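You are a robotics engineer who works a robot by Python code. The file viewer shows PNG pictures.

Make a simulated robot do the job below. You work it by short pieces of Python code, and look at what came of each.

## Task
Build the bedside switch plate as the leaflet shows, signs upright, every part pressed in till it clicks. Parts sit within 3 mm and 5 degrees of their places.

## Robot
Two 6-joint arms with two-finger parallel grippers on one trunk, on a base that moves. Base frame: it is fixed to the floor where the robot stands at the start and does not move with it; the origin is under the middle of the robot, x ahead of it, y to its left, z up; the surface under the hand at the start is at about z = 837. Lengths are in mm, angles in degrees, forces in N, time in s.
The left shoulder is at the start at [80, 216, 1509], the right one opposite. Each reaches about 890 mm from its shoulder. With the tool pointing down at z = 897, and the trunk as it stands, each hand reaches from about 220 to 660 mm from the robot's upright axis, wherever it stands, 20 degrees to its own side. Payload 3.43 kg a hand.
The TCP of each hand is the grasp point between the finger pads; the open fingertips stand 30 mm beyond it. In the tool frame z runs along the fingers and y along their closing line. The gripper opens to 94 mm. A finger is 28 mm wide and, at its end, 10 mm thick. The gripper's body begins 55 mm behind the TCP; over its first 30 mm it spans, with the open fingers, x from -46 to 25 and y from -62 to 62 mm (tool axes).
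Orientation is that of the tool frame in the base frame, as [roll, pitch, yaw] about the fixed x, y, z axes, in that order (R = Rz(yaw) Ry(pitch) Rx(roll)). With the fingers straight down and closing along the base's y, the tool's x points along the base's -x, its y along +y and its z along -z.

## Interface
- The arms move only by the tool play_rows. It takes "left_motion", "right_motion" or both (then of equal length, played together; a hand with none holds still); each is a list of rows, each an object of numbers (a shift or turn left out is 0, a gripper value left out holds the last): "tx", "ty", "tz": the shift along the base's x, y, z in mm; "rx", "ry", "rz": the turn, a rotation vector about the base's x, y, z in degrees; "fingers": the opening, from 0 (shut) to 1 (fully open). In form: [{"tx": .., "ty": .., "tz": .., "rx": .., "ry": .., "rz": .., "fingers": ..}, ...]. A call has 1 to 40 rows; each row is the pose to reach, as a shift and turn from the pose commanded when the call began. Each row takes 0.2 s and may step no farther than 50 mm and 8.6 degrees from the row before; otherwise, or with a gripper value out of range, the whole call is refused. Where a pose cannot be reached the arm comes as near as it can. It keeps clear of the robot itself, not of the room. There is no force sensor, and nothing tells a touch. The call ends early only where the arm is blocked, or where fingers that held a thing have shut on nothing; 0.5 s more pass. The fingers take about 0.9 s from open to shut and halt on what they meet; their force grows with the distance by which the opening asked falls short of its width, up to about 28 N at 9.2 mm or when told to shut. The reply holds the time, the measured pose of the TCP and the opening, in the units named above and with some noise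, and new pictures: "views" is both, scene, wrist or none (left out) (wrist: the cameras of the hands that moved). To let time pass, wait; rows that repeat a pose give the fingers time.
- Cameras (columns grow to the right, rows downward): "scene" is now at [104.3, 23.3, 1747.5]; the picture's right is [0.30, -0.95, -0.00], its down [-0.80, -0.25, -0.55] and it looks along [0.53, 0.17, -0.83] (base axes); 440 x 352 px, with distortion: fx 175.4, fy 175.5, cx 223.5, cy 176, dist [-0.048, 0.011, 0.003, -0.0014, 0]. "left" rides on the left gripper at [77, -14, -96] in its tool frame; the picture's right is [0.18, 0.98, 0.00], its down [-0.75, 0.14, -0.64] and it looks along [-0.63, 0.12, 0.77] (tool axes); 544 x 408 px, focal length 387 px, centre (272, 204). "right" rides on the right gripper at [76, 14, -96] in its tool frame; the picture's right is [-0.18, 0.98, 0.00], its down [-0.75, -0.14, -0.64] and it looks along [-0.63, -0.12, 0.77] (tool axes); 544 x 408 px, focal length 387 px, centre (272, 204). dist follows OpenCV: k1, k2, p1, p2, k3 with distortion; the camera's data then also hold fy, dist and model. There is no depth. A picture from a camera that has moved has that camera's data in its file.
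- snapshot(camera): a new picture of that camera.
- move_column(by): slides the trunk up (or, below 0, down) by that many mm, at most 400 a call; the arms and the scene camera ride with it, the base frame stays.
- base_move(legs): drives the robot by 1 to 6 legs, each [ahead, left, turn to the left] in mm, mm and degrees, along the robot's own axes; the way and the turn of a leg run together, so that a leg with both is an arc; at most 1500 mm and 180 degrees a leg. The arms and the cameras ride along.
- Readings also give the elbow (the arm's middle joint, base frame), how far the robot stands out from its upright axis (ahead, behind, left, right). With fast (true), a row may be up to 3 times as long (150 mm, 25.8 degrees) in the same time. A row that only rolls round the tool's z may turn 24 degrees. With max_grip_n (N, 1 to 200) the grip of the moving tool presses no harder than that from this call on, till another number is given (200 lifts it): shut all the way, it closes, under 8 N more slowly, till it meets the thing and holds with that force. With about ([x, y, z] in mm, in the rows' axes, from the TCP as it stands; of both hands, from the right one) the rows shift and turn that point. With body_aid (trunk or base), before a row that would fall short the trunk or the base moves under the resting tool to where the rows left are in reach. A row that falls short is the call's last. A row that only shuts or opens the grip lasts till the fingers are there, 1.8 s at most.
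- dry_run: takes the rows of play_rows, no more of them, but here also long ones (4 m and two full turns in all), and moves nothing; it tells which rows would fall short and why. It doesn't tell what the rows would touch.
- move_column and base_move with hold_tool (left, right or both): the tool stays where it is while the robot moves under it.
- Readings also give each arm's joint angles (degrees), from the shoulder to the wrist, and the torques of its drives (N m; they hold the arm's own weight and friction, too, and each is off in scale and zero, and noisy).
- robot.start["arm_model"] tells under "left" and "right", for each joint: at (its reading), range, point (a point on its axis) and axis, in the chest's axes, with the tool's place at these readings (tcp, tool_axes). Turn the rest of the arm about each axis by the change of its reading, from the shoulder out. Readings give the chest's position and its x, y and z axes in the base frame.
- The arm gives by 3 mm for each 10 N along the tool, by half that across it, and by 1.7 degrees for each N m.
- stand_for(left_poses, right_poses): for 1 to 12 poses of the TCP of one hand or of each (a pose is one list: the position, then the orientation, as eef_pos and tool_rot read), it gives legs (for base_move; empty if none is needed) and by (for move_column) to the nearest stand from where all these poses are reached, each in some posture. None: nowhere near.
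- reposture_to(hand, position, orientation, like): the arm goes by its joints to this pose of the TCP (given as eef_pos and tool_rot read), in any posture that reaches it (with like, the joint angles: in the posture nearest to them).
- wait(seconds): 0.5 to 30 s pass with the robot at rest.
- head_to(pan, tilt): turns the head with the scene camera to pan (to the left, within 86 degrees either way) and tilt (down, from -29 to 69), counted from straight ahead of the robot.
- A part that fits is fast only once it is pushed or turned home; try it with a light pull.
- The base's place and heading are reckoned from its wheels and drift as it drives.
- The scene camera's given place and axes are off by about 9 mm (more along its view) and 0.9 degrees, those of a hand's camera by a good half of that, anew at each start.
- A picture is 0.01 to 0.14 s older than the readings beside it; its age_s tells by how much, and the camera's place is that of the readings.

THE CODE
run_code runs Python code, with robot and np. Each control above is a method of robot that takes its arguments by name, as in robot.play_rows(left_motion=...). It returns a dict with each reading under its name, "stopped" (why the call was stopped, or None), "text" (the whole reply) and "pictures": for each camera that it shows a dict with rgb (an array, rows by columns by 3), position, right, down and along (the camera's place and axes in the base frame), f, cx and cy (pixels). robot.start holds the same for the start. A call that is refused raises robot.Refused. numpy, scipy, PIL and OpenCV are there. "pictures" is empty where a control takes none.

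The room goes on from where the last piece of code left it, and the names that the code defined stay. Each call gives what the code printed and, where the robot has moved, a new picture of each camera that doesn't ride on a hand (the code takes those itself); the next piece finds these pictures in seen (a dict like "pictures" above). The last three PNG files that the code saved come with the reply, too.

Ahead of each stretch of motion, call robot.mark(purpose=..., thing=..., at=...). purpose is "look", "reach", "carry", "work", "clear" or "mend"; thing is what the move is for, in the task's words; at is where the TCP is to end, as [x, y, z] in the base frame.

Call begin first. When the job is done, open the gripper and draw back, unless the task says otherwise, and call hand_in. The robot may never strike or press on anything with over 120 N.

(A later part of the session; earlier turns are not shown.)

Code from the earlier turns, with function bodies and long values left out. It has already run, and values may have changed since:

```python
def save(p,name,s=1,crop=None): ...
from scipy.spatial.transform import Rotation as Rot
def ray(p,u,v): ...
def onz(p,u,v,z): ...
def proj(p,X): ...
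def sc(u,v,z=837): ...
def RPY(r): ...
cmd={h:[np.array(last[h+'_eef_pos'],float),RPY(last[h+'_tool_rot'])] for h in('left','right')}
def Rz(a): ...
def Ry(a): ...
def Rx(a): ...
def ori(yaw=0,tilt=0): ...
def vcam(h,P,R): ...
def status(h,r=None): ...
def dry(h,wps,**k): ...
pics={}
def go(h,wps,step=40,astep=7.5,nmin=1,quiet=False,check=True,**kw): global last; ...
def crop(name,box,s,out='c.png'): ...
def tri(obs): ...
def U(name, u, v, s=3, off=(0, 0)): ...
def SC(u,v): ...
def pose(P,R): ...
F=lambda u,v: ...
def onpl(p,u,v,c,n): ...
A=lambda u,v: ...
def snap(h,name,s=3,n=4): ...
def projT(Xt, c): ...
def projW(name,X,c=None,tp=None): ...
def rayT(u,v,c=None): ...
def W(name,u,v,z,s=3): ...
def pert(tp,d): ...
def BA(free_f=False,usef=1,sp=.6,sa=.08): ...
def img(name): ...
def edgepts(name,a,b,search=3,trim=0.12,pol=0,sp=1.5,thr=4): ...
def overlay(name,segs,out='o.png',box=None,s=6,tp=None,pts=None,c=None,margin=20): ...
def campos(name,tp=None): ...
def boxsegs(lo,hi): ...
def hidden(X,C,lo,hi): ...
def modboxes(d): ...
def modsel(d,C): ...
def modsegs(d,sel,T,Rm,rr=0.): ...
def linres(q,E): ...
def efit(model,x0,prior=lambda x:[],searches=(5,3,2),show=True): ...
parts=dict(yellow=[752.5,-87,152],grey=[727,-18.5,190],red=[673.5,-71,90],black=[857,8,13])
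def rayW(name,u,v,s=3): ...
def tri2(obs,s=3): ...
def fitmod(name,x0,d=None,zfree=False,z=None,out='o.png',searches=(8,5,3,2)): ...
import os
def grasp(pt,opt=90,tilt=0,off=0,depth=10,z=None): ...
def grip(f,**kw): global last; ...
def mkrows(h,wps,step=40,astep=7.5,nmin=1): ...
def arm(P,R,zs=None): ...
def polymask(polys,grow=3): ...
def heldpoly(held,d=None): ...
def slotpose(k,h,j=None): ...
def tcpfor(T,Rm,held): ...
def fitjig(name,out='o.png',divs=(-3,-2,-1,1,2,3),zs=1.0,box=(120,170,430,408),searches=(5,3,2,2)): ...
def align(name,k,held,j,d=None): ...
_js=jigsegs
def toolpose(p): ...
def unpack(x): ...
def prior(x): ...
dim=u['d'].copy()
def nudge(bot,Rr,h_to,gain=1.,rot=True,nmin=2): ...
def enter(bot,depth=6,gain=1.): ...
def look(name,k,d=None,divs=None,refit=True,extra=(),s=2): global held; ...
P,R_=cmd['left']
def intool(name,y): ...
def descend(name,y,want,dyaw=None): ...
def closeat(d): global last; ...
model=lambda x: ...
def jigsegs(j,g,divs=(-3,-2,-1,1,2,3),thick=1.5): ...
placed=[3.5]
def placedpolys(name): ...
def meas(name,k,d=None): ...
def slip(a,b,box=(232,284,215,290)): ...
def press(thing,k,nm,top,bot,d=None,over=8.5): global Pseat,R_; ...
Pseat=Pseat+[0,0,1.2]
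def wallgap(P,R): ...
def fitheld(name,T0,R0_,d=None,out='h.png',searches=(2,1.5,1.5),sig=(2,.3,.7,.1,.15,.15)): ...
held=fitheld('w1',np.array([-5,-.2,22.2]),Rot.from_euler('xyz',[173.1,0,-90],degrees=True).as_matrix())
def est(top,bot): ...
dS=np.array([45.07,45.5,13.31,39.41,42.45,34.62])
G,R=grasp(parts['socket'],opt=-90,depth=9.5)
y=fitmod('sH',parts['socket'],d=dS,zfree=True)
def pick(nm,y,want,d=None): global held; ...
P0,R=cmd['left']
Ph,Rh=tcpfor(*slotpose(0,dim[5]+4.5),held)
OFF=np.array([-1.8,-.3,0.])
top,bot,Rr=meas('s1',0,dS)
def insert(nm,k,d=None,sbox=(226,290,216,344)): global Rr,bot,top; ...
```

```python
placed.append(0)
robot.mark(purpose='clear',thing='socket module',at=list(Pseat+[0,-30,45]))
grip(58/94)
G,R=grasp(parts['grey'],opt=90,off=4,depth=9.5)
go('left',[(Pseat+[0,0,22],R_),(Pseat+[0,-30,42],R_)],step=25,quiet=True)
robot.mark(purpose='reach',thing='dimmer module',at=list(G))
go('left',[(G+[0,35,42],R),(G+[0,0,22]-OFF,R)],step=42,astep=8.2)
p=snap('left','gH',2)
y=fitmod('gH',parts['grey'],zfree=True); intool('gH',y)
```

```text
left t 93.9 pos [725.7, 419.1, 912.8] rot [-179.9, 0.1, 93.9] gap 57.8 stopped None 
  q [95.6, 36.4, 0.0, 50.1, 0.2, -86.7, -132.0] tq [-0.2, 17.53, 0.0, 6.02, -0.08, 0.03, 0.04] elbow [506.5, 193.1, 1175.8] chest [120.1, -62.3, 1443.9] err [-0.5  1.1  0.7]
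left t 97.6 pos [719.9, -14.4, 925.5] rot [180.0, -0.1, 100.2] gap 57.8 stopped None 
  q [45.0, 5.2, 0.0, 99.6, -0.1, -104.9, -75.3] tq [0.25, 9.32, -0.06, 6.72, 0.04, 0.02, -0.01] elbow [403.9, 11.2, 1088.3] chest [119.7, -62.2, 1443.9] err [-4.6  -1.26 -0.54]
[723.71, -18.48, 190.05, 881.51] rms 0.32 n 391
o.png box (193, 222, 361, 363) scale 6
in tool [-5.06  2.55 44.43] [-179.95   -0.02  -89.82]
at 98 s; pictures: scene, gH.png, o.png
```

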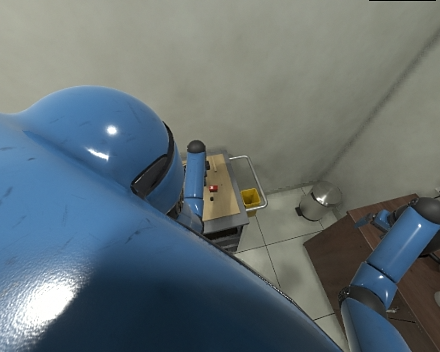

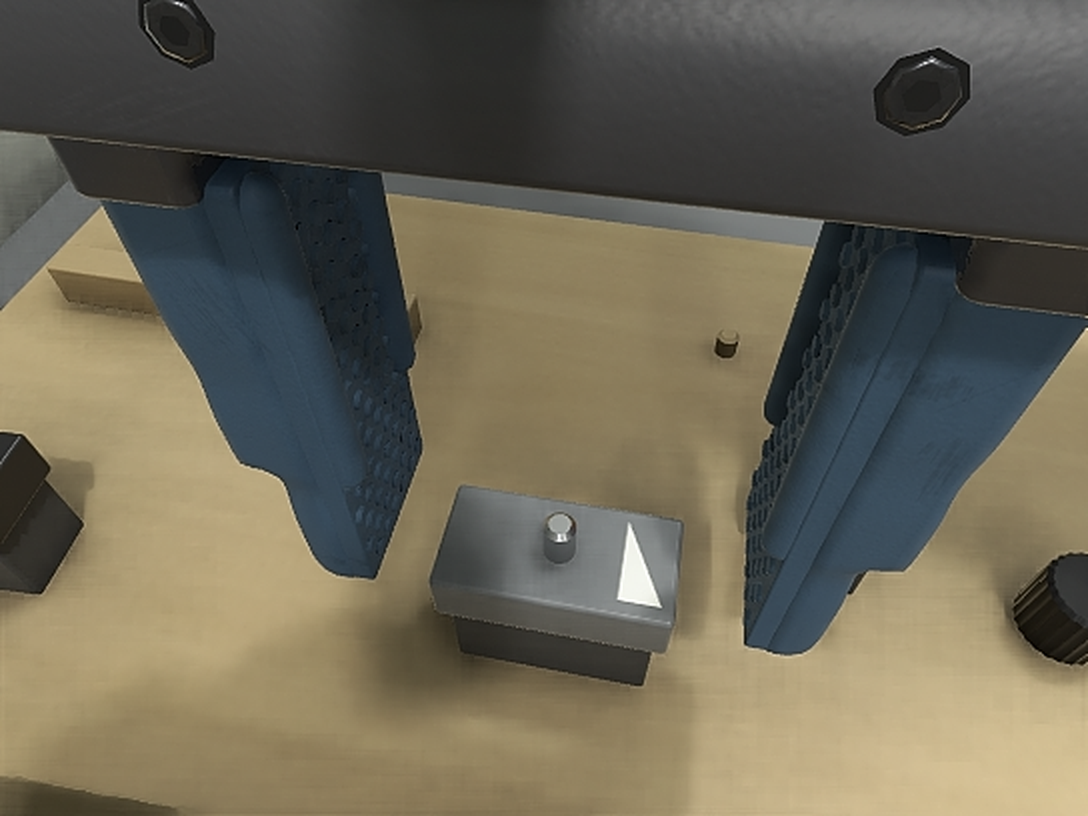

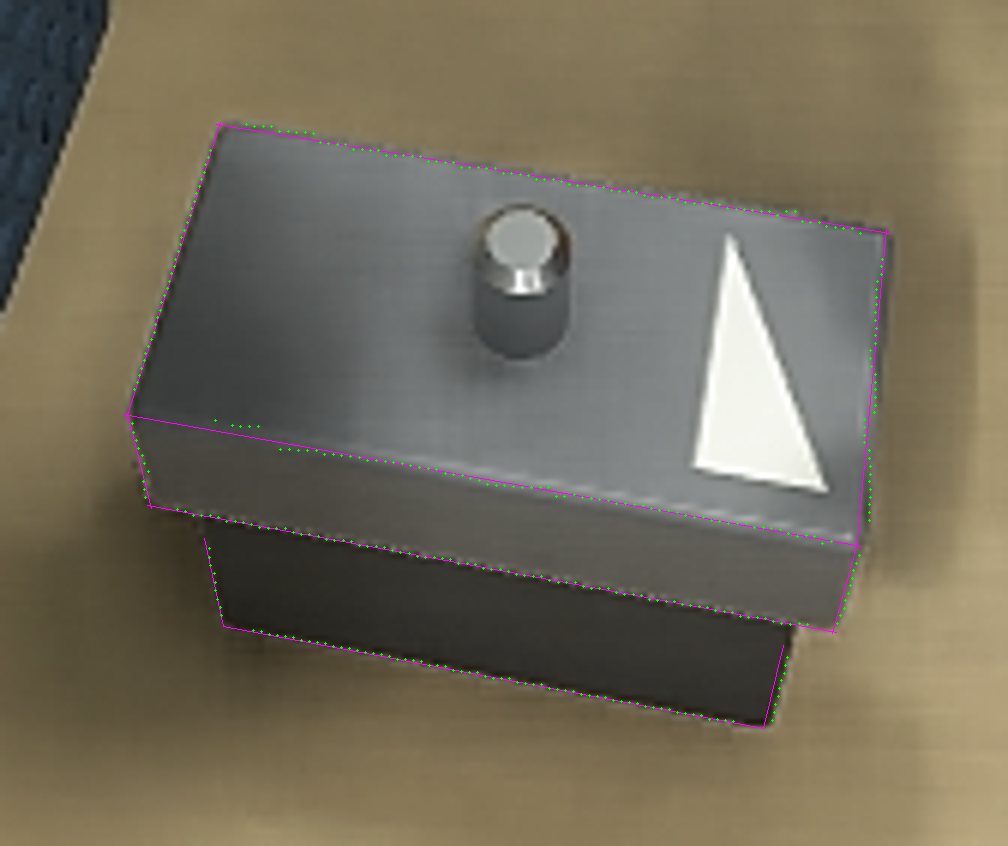

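```python
y=fitmod('gH',y[:3],z=883.0,searches=(4,2,2))
pick('g',y,np.array([-4.5,0,20.5]))
P0,R=cmd['left']; SIDE=1
Ph,Rh=tcpfor(*slotpose(-1.5,dim[5]+4.5),held); print(Ph,Rh.as_euler('xyz',degrees=True),arm(Ph-[0,0,35],Rh))
robot.mark(purpose='carry',thing='dimmer module',at=list(Ph-[0,0,26]))
OFF=np.array([-1.2,-.3,1.])
go('left',[(P0+[0,0,25],R),(P0+[2,10,52],R),([735,170,960],ori(5,0)),(Ph+[3,-30,14],Rh),(Ph-OFF+[0,-.5,0],Rh)],step=38,astep=8.3)
p=snap('left','g1',2)
top,bot,Rr=meas('g1',-1.5); slip('gC','g1',(210,280,256,344))
```

```text
[723.31, -17.9, 189.96, 882.97] rms 0.36 n 396
o.png box (193, 221, 362, 363) scale 6
in tool [-4.42  2.26 42.96] [-179.95   -0.02  -89.72]
left t 98.7 pos [725.8, -14.2, 903.9] rot [-179.9, -0.1, 100.1] gap 57.8 stopped None 
  q [45.2, 5.6, 0.0, 95.1, 0.0, -100.7, -75.5] tq [-0.53, 9.79, -0.1, 6.27, -0.07, 0.07, 0.08] elbow [407.7, 9.9, 1086.9] chest [119.6, -62.7, 1443.9] err [-0.91 -1.54  0.32]
[723.36, -17.87, 189.87, 883.28] rms 0.33 n 433
o.png box (198, 189, 385, 346) scale 6
in tool [-3.75 -2.53 20.66] [-179.94   -0.06  -89.75]
left t 100.0 pos [723.3, -14.1, 903.8] rot [-179.8, -0.2, 100.1] gap 43.9 stopped None 
  q [45.1, 5.3, 0.0, 95.5, 0.0, -100.9, -75.4] tq [-0.23, 9.68, -0.03, 6.22, -0.06, 0.13, 0.0] elbow [402.1, 10.3, 1087.0] chest [119.6, -63.0, 1443.2] err [-0.79 -1.74  0.38]
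[-0.04, 0.12, 0.04, -0.03, 0.0, 0.07] rms 0.2 n 260
h.png box (196, 187, 378, 343) scale 6
held [-4.32 -0.08 20.59] [-179.86   -0.03  -89.93]
[728.17 378.34 935.96] [-179.97   -0.14  -85.91] {'D': 632, 'wrist': np.float64(88.4), 'dirn': np.float64(42.7), 'clear': 111}
left t 105.6 pos [727.2, 377.1, 937.4] rot [179.9, 0.0, -85.9] gap 43.9 stopped None 
  q [92.3, 30.0, 0.0, 65.5, 0.0, -95.5, 51.4] tq [-0.26, 16.44, -0.11, 6.74, -0.04, -0.05, 0.0] elbow [493.8, 160.3, 1148.0] chest [120.0, -63.1, 1443.2] err [-2.17 -1.04  2.44]
[726.05, 417.81, 876.74, 4.09] rms 0.24 n 611
 sd [0.05 0.04 0.1  0.04]
o.png box (110, 80, 430, 408) scale 3
rel. slot: top [-1.03 -0.35 40.17] bottom [-1.07 -0.27  5.55] angles [ 0.13  0.06 -0.06] | pose-cmd [-1.58  0.05  2.52]
slip px [-0.38 -0.22]
at 106 s; pictures: scene, h.png, g1.png, o.png
```

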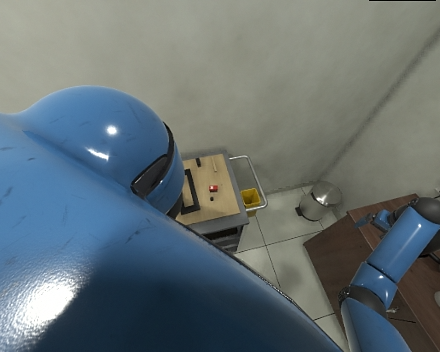

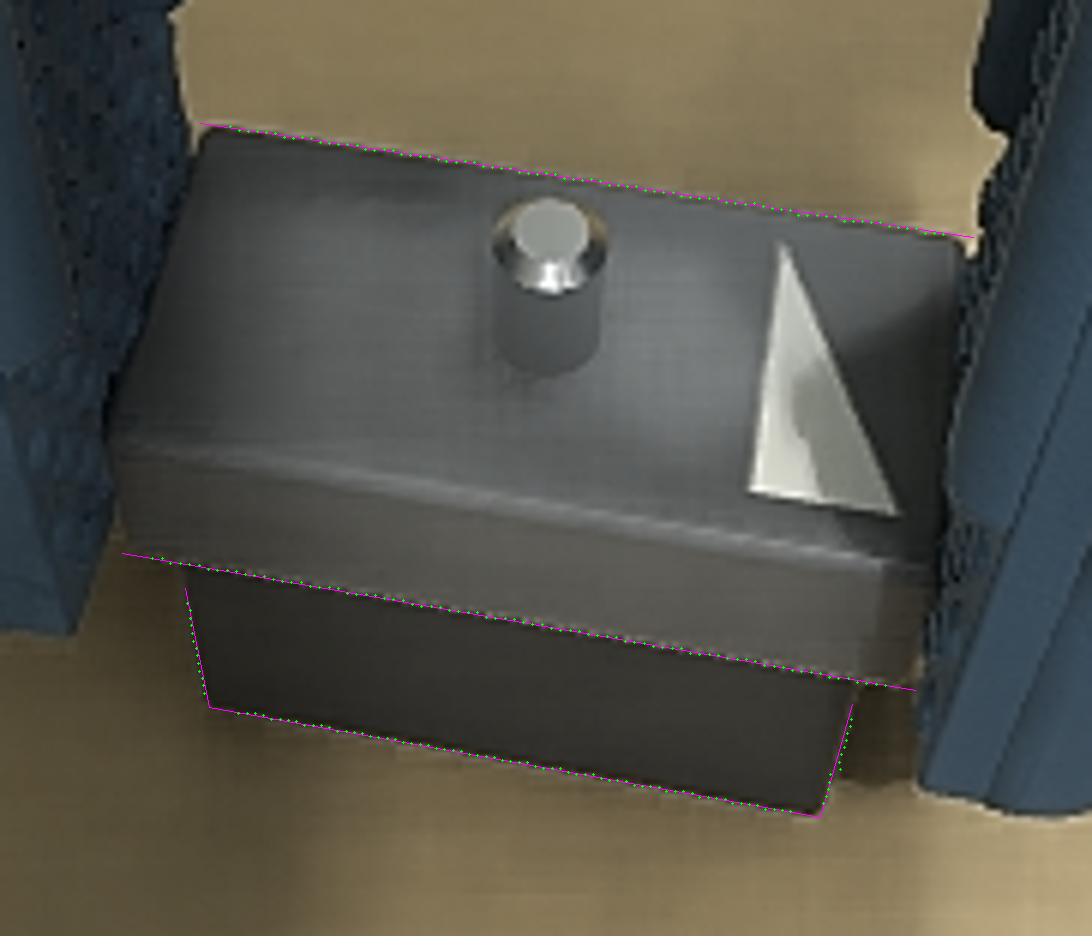

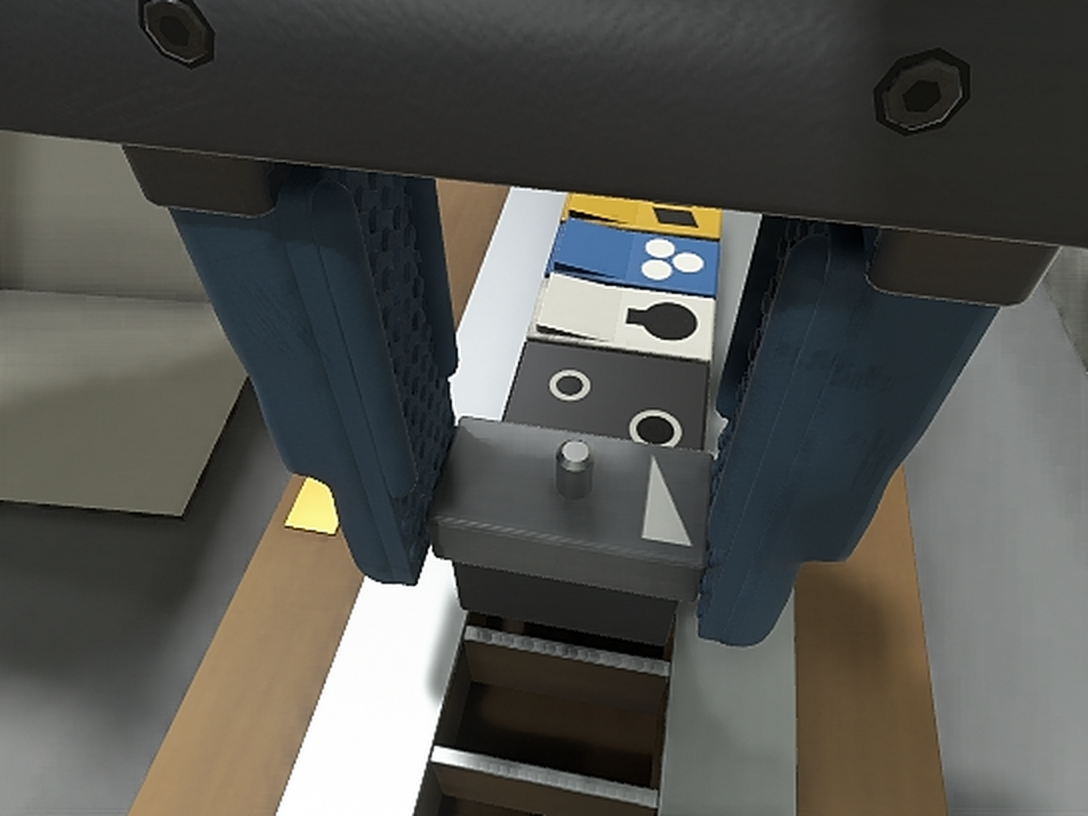

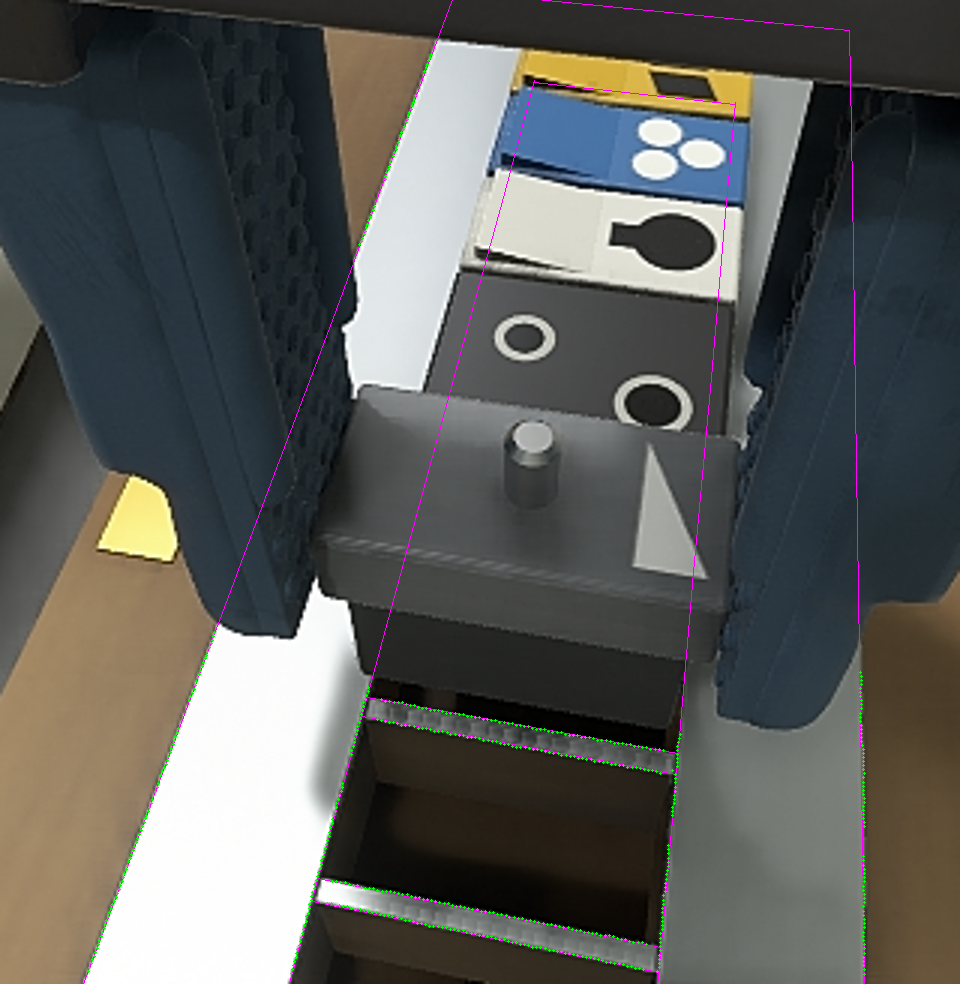

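```python
insert('g',-1.5,sbox=(214,280,256,348))
print(press('dimmer module',-1.5,'g',top,bot)); os.remove('o.png'); os.remove('gP.png')
heldG=held
```

```text
left t 106.3 pos [728.7, 378.9, 931.8] rot [179.9, 0.0, -86.0] gap 43.9 stopped None 
  q [92.2, 30.3, 0.0, 64.2, 0.0, -94.5, 51.4] tq [0.16, 15.94, -0.1, 6.82, -0.01, 0.07, 0.0] elbow [493.1, 162.4, 1148.7] chest [120.1, -63.0, 1443.2] err [-1.54  0.27  0.18]
[725.82, 417.48, 875.56, 4.05] rms 0.23 n 613
 sd [0.05 0.04 0.1  0.04]
o.png box (110, 80, 430, 408) scale 3
rel. slot: top [ 0.48  0.54 36.05] bottom [0.44 0.64 1.43] angles [ 0.18  0.05 -0.11] | pose-cmd [-1.28  0.21  0.58]
[0.45 0.41 1.83]
left t 107.5 pos [729.0, 377.9, 925.2] rot [179.9, 0.1, -85.9] gap 43.9 stopped None 
  q [92.1, 30.3, 0.0, 62.8, -0.1, -93.1, 51.6] tq [-0.77, 15.0, -0.13, 6.28, 0.65, -0.25, -0.03] elbow [493.1, 162.4, 1148.7] chest [119.7, -62.0, 1443.2] err [-0.85 -0.33  1.41]
[726.24, 417.14, 875.96, 4.11] rms 0.23 n 487
 sd [0.05 0.04 0.09 0.04]
o.png box (110, 80, 430, 408) scale 3
rel. slot: top [ 0.27 -0.   27.92] bottom [ 0.18  0.13 -6.7 ] angles [ 0.22  0.15 -0.  ] | pose-cmd [-0.56 -0.31  0.67]
[ 0.21 -0.12 -6.3 ]
slip px [ 0.03 -0.  ]
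left t 109.3 pos [729.0, 377.9, 907.9] rot [-179.8, 0.0, -85.9] gap 43.9 stopped None 
  q [92.2, 31.0, 0.0, 58.6, 0.0, -89.5, 51.5] tq [-0.04, 9.6, -0.17, 2.03, 0.18, -0.18, 0.0] elbow [498.0, 166.9, 1151.3] chest [117.6, -64.0, 1442.6] err [-0.63 -0.43  7.53]
[726.39, 417.23, 875.55, 4.05] rms 0.25 n 493
 sd [0.07 0.03 0.07 0.06]
o.png box (110, 80, 430, 408) scale 3
rel. slot: top [ 0.01  0.1  12.41] bottom [  0.11   0.23 -22.21] angles [ 0.22 -0.16 -0.  ] | pose-cmd [-0.6  -0.24  8.17]
left t 110.1 pos [729.0, 378.2, 908.0] rot [-179.9, -0.2, -85.8] gap 43.9 stopped None 
  q [92.4, 30.4, 0.0, 60.0, 0.3, -90.4, 51.3] tq [0.23, 18.49, -0.15, 8.25, 0.02, -0.5, -0.04] elbow [496.1, 162.1, 1149.0] chest [120.5, -61.3, 1443.8] err [-0.63 -0.13 -4.07]
[726.41, 417.68, 876.29, 4.11] rms 0.25 n 494
 sd [0.07 0.03 0.07 0.06]
o.png box (110, 80, 430, 408) scale 3
rel. slot: top [ 0.02  0.23 12.47] bottom [  0.09   0.18 -22.15] angles [-0.09 -0.11 -0.01] | pose-cmd [-0.53  0.46 -2.71]
slip px [0.   0.02]
True
at 110 s; pictures: scene, g3.png, gT.png
```

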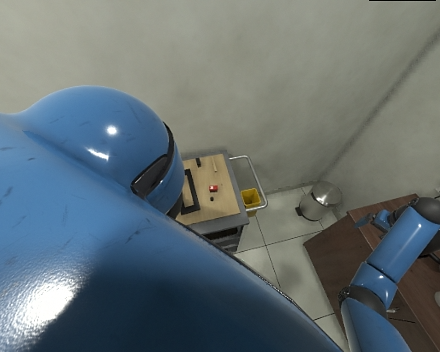

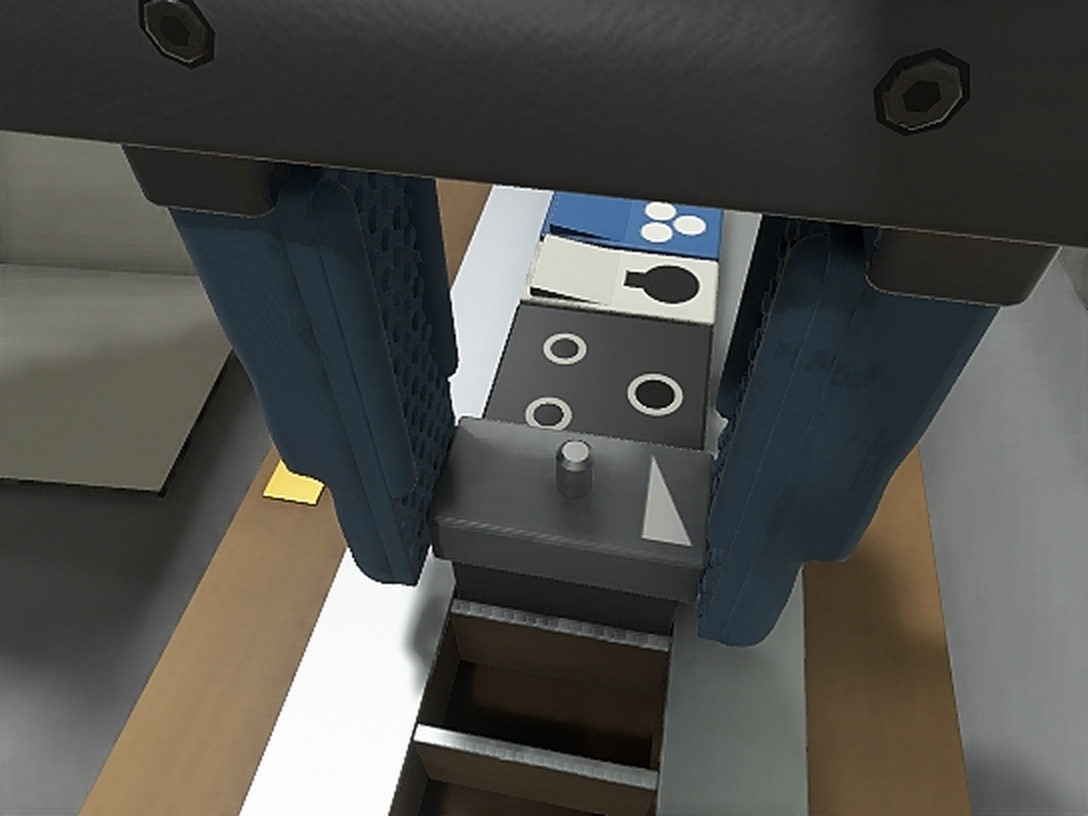

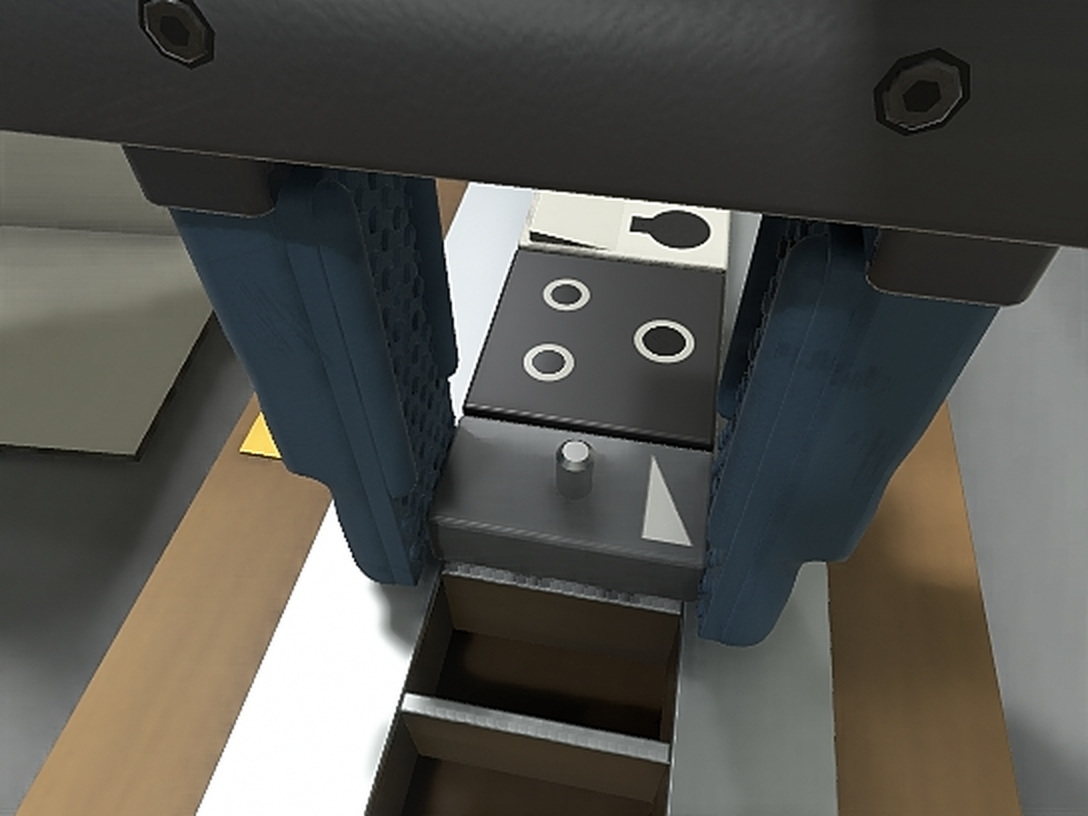

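```python
placed.append(-1.5); SEAT=12.6
robot.mark(purpose='clear',thing='dimmer module',at=list(Pseat+[8,-30,42]))
grip(58/94)
G,R=grasp(parts['black'],opt=90,off=4.3,depth=9.5); print(wallgap(G,R))
go('left',[(Pseat+[0,0,22],R_),(Pseat+[8,-30,42],R_)],step=25,quiet=True)
snap('left','gDone',2)
robot.mark(purpose='reach',thing='black blank module',at=list(G))
go('left',[(G+[-12,35,42],R),(G+[0,0,22]-OFF,R)],step=42,astep=8.2)
p=snap('left','kH',2)
y=fitmod('kH',parts['black'],zfree=True); intool('kH',y)
```

```text
left t 111.1 pos [729.2, 378.6, 911.1] rot [-179.9, -0.2, -85.8] gap 58.0 stopped None 
  q [92.3, 30.6, 0.0, 60.1, 0.2, -90.8, 51.4] tq [-0.22, 16.16, -0.15, 6.12, -0.01, -0.03, 0.01] elbow [496.4, 164.5, 1155.5] chest [118.7, -63.2, 1443.3] err [-0.43  0.27 -0.97]
46
left t 114.6 pos [858.8, 7.7, 923.9] rot [-179.9, 0.2, -77.7] gap 58.0 stopped None 
  q [48.7, 28.0, 0.0, 66.7, -0.2, -94.6, 103.2] tq [0.45, 15.28, -0.05, 6.71, 0.05, -0.02, -0.03] elbow [537.4, 13.2, 1141.4] chest [119.0, -62.0, 1444.9] err [-0.81 -0.95 -1.14]
[857.4, 12.75, 12.76, 882.7] rms 0.26 n 406
o.png box (198, 223, 367, 365) scale 6
in tool [-3.64  0.19 41.87] [179.78  -0.09 -90.42]
at 115 s; pictures: scene, gDone.png, kH.png, o.png
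```

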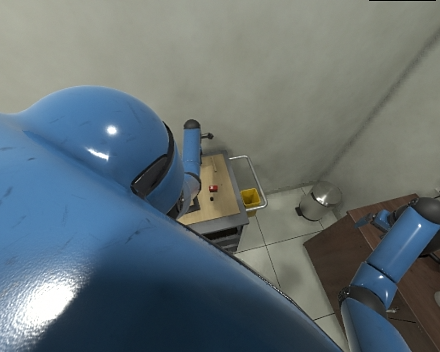

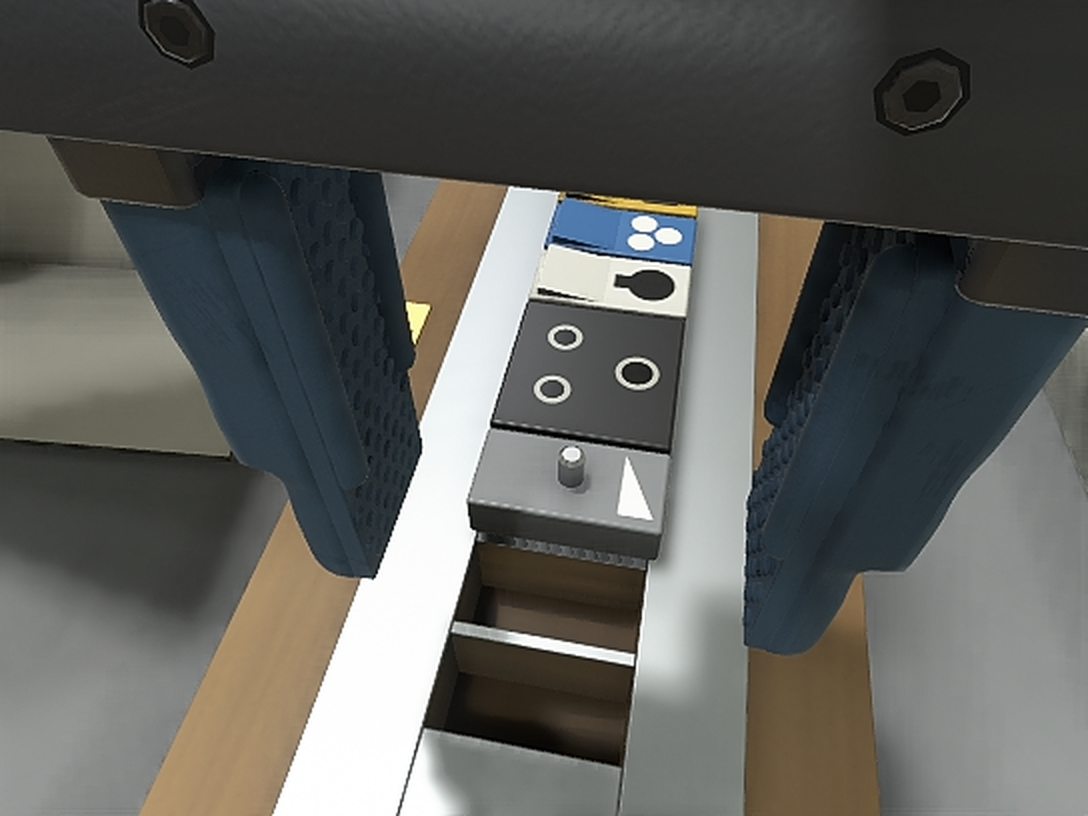

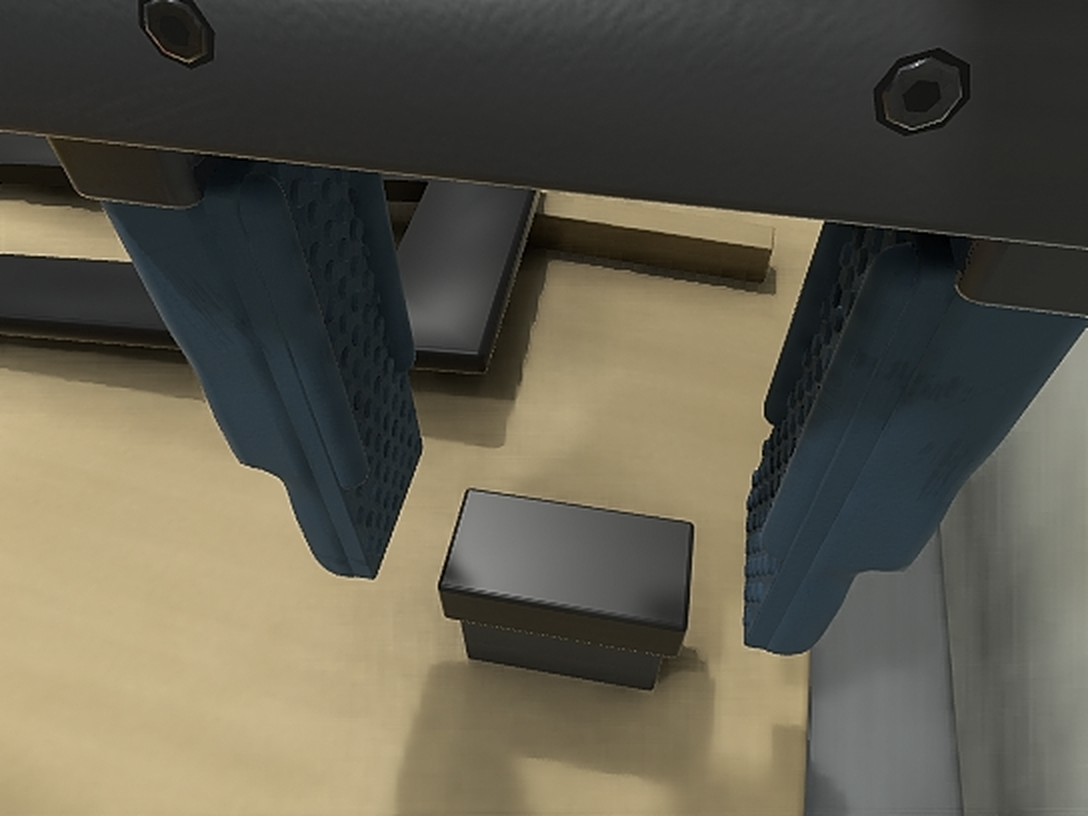

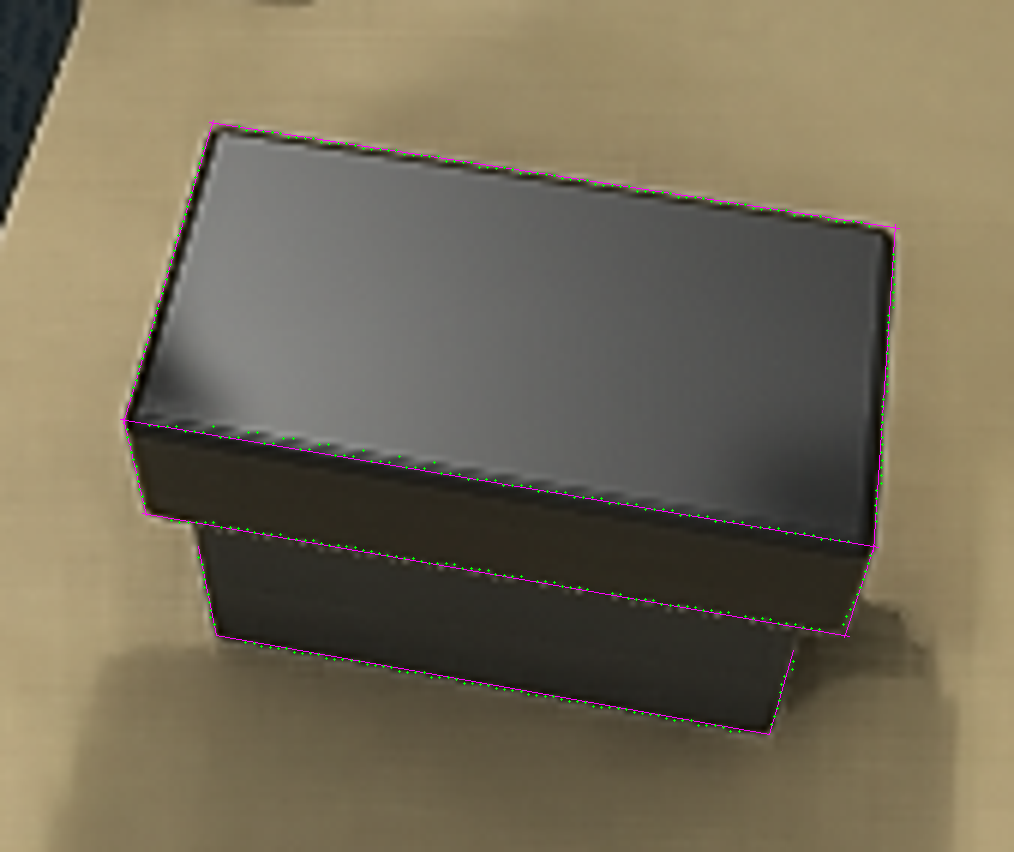

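```python
pick('k',y,np.array([-4.6,0,20.5]))
P0,R=cmd['left']; SIDE=1
Ph,Rh=tcpfor(*slotpose(-2.5,dim[5]+4.5),held); print(Ph,Rh.as_euler('xyz',degrees=True),arm(Ph-[0,0,35],Rh))
robot.mark(purpose='carry',thing='black blank module',at=list(Ph-[0,0,26]))
go('left',[(P0+[0,0,22],R),(P0+[-15,30,50],R),(Ph+[15,-45,16],Rh),(Ph-OFF+[0,-.5,0],Rh)],step=38,astep=8.3)
_js0=_js
def _js(j,g,divs,thick):
    out=_js0(j,g,divs,thick); T=np.array(j[:3]);Rm=Rz(j[3]).as_matrix()
    return out+[(T+Rm@[-g[2]/2,-4*g[3]+g[4]/2,0],T+Rm@[g[2]/2,-4*g[3]+g[4]/2,0],1)]
p=snap('left','k1',2)
top,bot,Rr=meas('k1',-2.5)
```

```text
in tool [-3.64  0.19 41.87] [179.78  -0.09 -90.42]
left t 115.6 pos [858.3, 6.2, 904.3] rot [-180.0, 0.1, -77.2] gap 58.0 stopped None 
  q [48.4, 28.3, 0.0, 62.5, -0.2, -90.7, 104.0] tq [-0.09, 16.27, -0.1, 6.1, 0.0, 0.09, 0.02] elbow [538.6, 11.6, 1141.3] chest [119.0, -61.6, 1444.9] err [-1.33 -1.47  0.63]
[857.79, 12.45, 12.75, 883.69] rms 0.28 n 429
o.png box (194, 184, 379, 340) scale 6
in tool [-6.03 -0.42 21.09] [179.86  -0.03 -89.91]
left t 117.0 pos [858.2, 7.7, 904.3] rot [-179.9, -0.1, -77.1] gap 44.0 stopped None 
  q [48.7, 28.4, 0.0, 62.3, 0.1, -90.6, 103.8] tq [-0.22, 15.05, -0.1, 6.34, 0.05, 0.12, -0.01] elbow [540.5, 13.9, 1139.4] chest [118.9, -61.7, 1444.9] err [-1.52 -1.46  1.22]
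[0.4, 0.24, 0.64, -0.03, 0.29, 0.04] rms 0.32 n 252
h.png box (196, 188, 377, 343) scale 6
held [-4.63  0.04 21.32] [179.81  -0.03 -89.96]
[729.95 354.66 936.67] [-179.97    0.19  -85.94] {'D': 620, 'wrist': np.float64(90.2), 'dirn': np.float64(40.4), 'clear': 126}
left t 120.2 pos [729.0, 352.7, 938.3] rot [179.9, 0.0, -85.8] gap 44.0 stopped None 
  q [90.2, 27.0, 0.0, 70.9, 0.0, -97.9, 53.7] tq [-0.5, 15.03, -0.21, 6.76, -0.1, -0.05, 0.05] elbow [486.1, 145.8, 1137.3] chest [118.9, -61.5, 1444.9] err [-2.15 -1.76  2.63]
[725.63, 417.67, 875.99, 4.08] rms 0.26 n 518
 sd [0.06 0.05 0.11 0.04]
o.png box (110, 80, 430, 408) scale 3
rel. slot: top [-2.29 -1.47 41.81] bottom [-2.36 -1.56  7.19] angles [-0.15  0.13  0.14] | pose-cmd [-3.12 -1.19  3.44]
at 120 s; pictures: scene, h.png, k1.png, o.png
```

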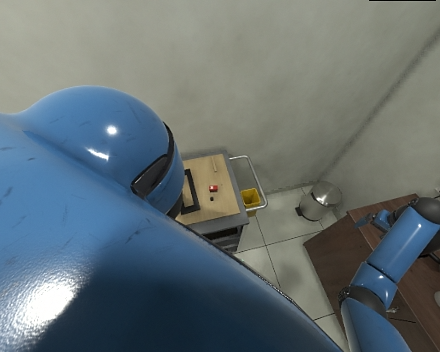

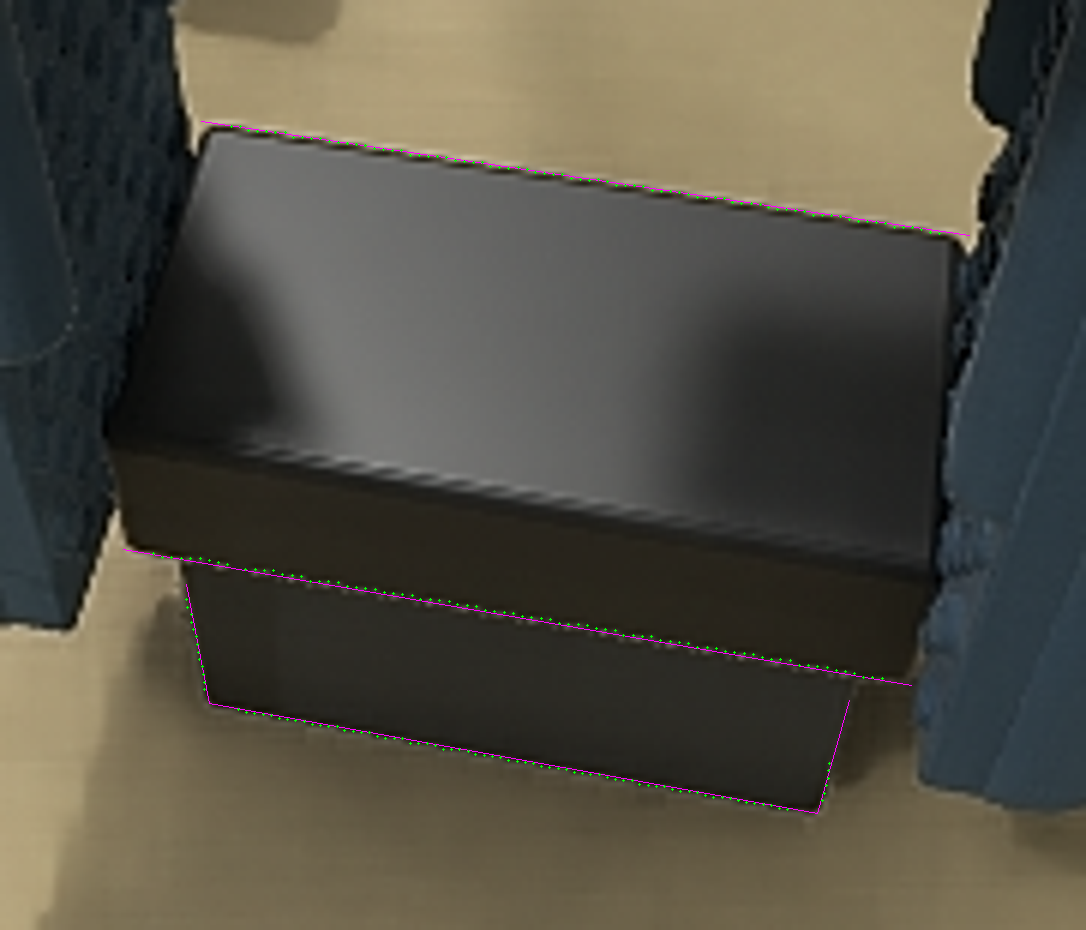

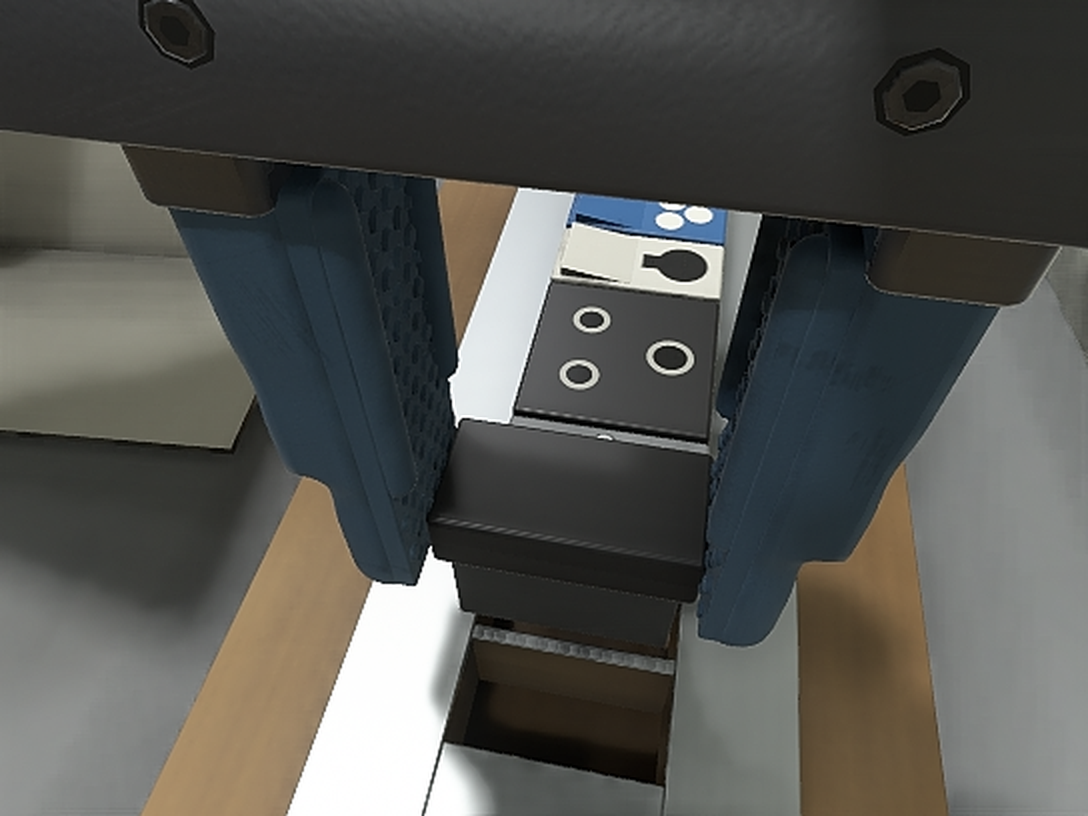

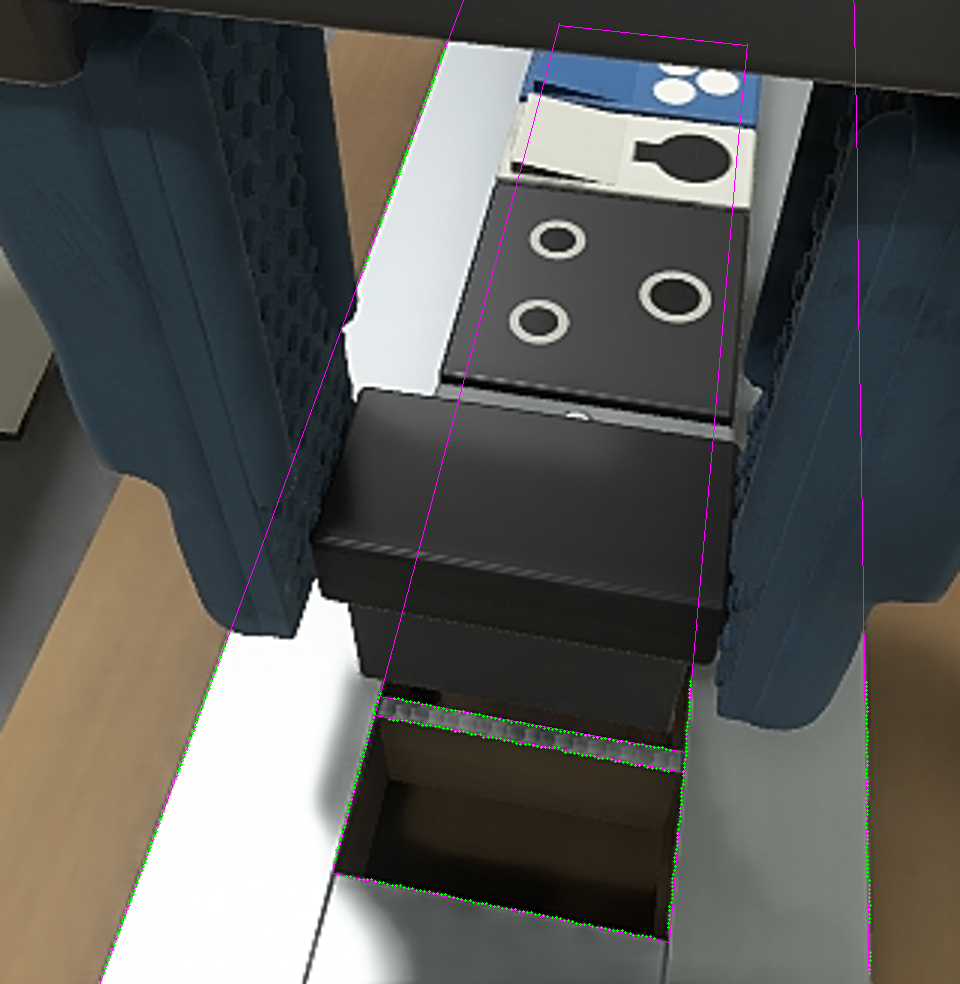

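```python
insert('k',-2.5,sbox=(214,280,256,348))
print(press('black blank module',-2.5,'k',top,bot)); os.remove('o.png'); os.remove('kP.png')
```

```text
left t 120.8 pos [730.2, 354.2, 933.5] rot [179.8, 0.0, -85.8] gap 44.0 stopped None 
  q [90.2, 27.6, 0.0, 68.8, 0.0, -96.4, 53.7] tq [0.17, 15.21, 0.0, 6.63, 0.03, 0.01, -0.03] elbow [486.9, 145.6, 1137.6] chest [119.1, -62.1, 1443.9] err [-2.83 -1.86  2.82]
[726.01, 417.46, 876.53, 4.08] rms 0.23 n 506
 sd [0.06 0.04 0.1  0.04]
o.png box (110, 80, 430, 408) scale 3
rel. slot: top [ 0.19  0.46 35.45] bottom [0.1  0.36 0.83] angles [-0.16  0.16  0.13] | pose-cmd [-2.27 -0.91  2.62]
[0.13 0.19 1.23]
left t 121.9 pos [731.8, 355.3, 923.5] rot [179.8, 0.1, -85.7] gap 44.0 stopped None 
  q [90.0, 27.8, 0.0, 66.8, -0.3, -94.9, 53.9] tq [-1.05, 15.9, -0.04, 6.22, 0.65, 0.42, 0.07] elbow [490.8, 149.3, 1140.0] chest [119.4, -62.3, 1443.9] err [-1.13 -0.58  0.05]
[727.12, 418.28, 875.82, 4.12] rms 0.23 n 370
 sd [0.07 0.05 0.09 0.05]
o.png box (110, 80, 430, 408) scale 3
rel. slot: top [ 0.3   0.45 26.99] bottom [ 0.11  0.4  -7.63] angles [-0.09  0.31  0.18] | pose-cmd [-0.86  0.08  0.67]
[ 0.18  0.22 -7.23]
slip px [24.11  0.22]
left t 123.7 pos [730.6, 355.8, 908.5] rot [-179.9, 0.2, -85.7] gap 44.0 stopped None 
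  q [90.1, 28.4, 0.0, 62.8, -0.2, -91.1, 53.8] tq [-0.94, 9.41, -0.07, 2.64, 0.46, 0.88, 0.02] elbow [491.5, 149.2, 1140.9] chest [114.9, -65.6, 1442.9] err [-2.17  0.15  7.94]
[725.52, 418.13, 876.25, 4.1] rms 0.24 n 370
 sd [0.08 0.04 0.07 0.05]
o.png box (110, 80, 430, 408) scale 3
rel. slot: top [ 0.    0.48 12.05] bottom [  0.01   0.48 -22.57] angles [-0.01 -0.02  0.19] | pose-cmd [-2.74  0.13  9.04]
left t 124.5 pos [731.0, 356.1, 908.8] rot [179.6, -0.1, -85.6] gap 44.0 stopped None 
  q [90.1, 28.0, 0.0, 64.0, -0.1, -92.4, 53.8] tq [-1.32, 19.37, -0.09, 7.87, 0.32, 0.87, 0.05] elbow [490.3, 147.2, 1141.5] chest [120.3, -62.6, 1442.6] err [-1.77  0.45 -3.46]
[726.13, 418.58, 875.7, 4.19] rms 0.26 n 373
 sd [0.08 0.04 0.07 0.05]
o.png box (110, 80, 430, 408) scale 3
rel. slot: top [ 0.19  0.6  12.31] bottom [ -0.05   0.44 -22.31] angles [-0.25  0.39  0.15] | pose-cmd [-1.7   0.81 -2.93]
slip px [ 0.02 -0.17]
True
at 125 s; pictures: scene, k3.png, kT.png
```

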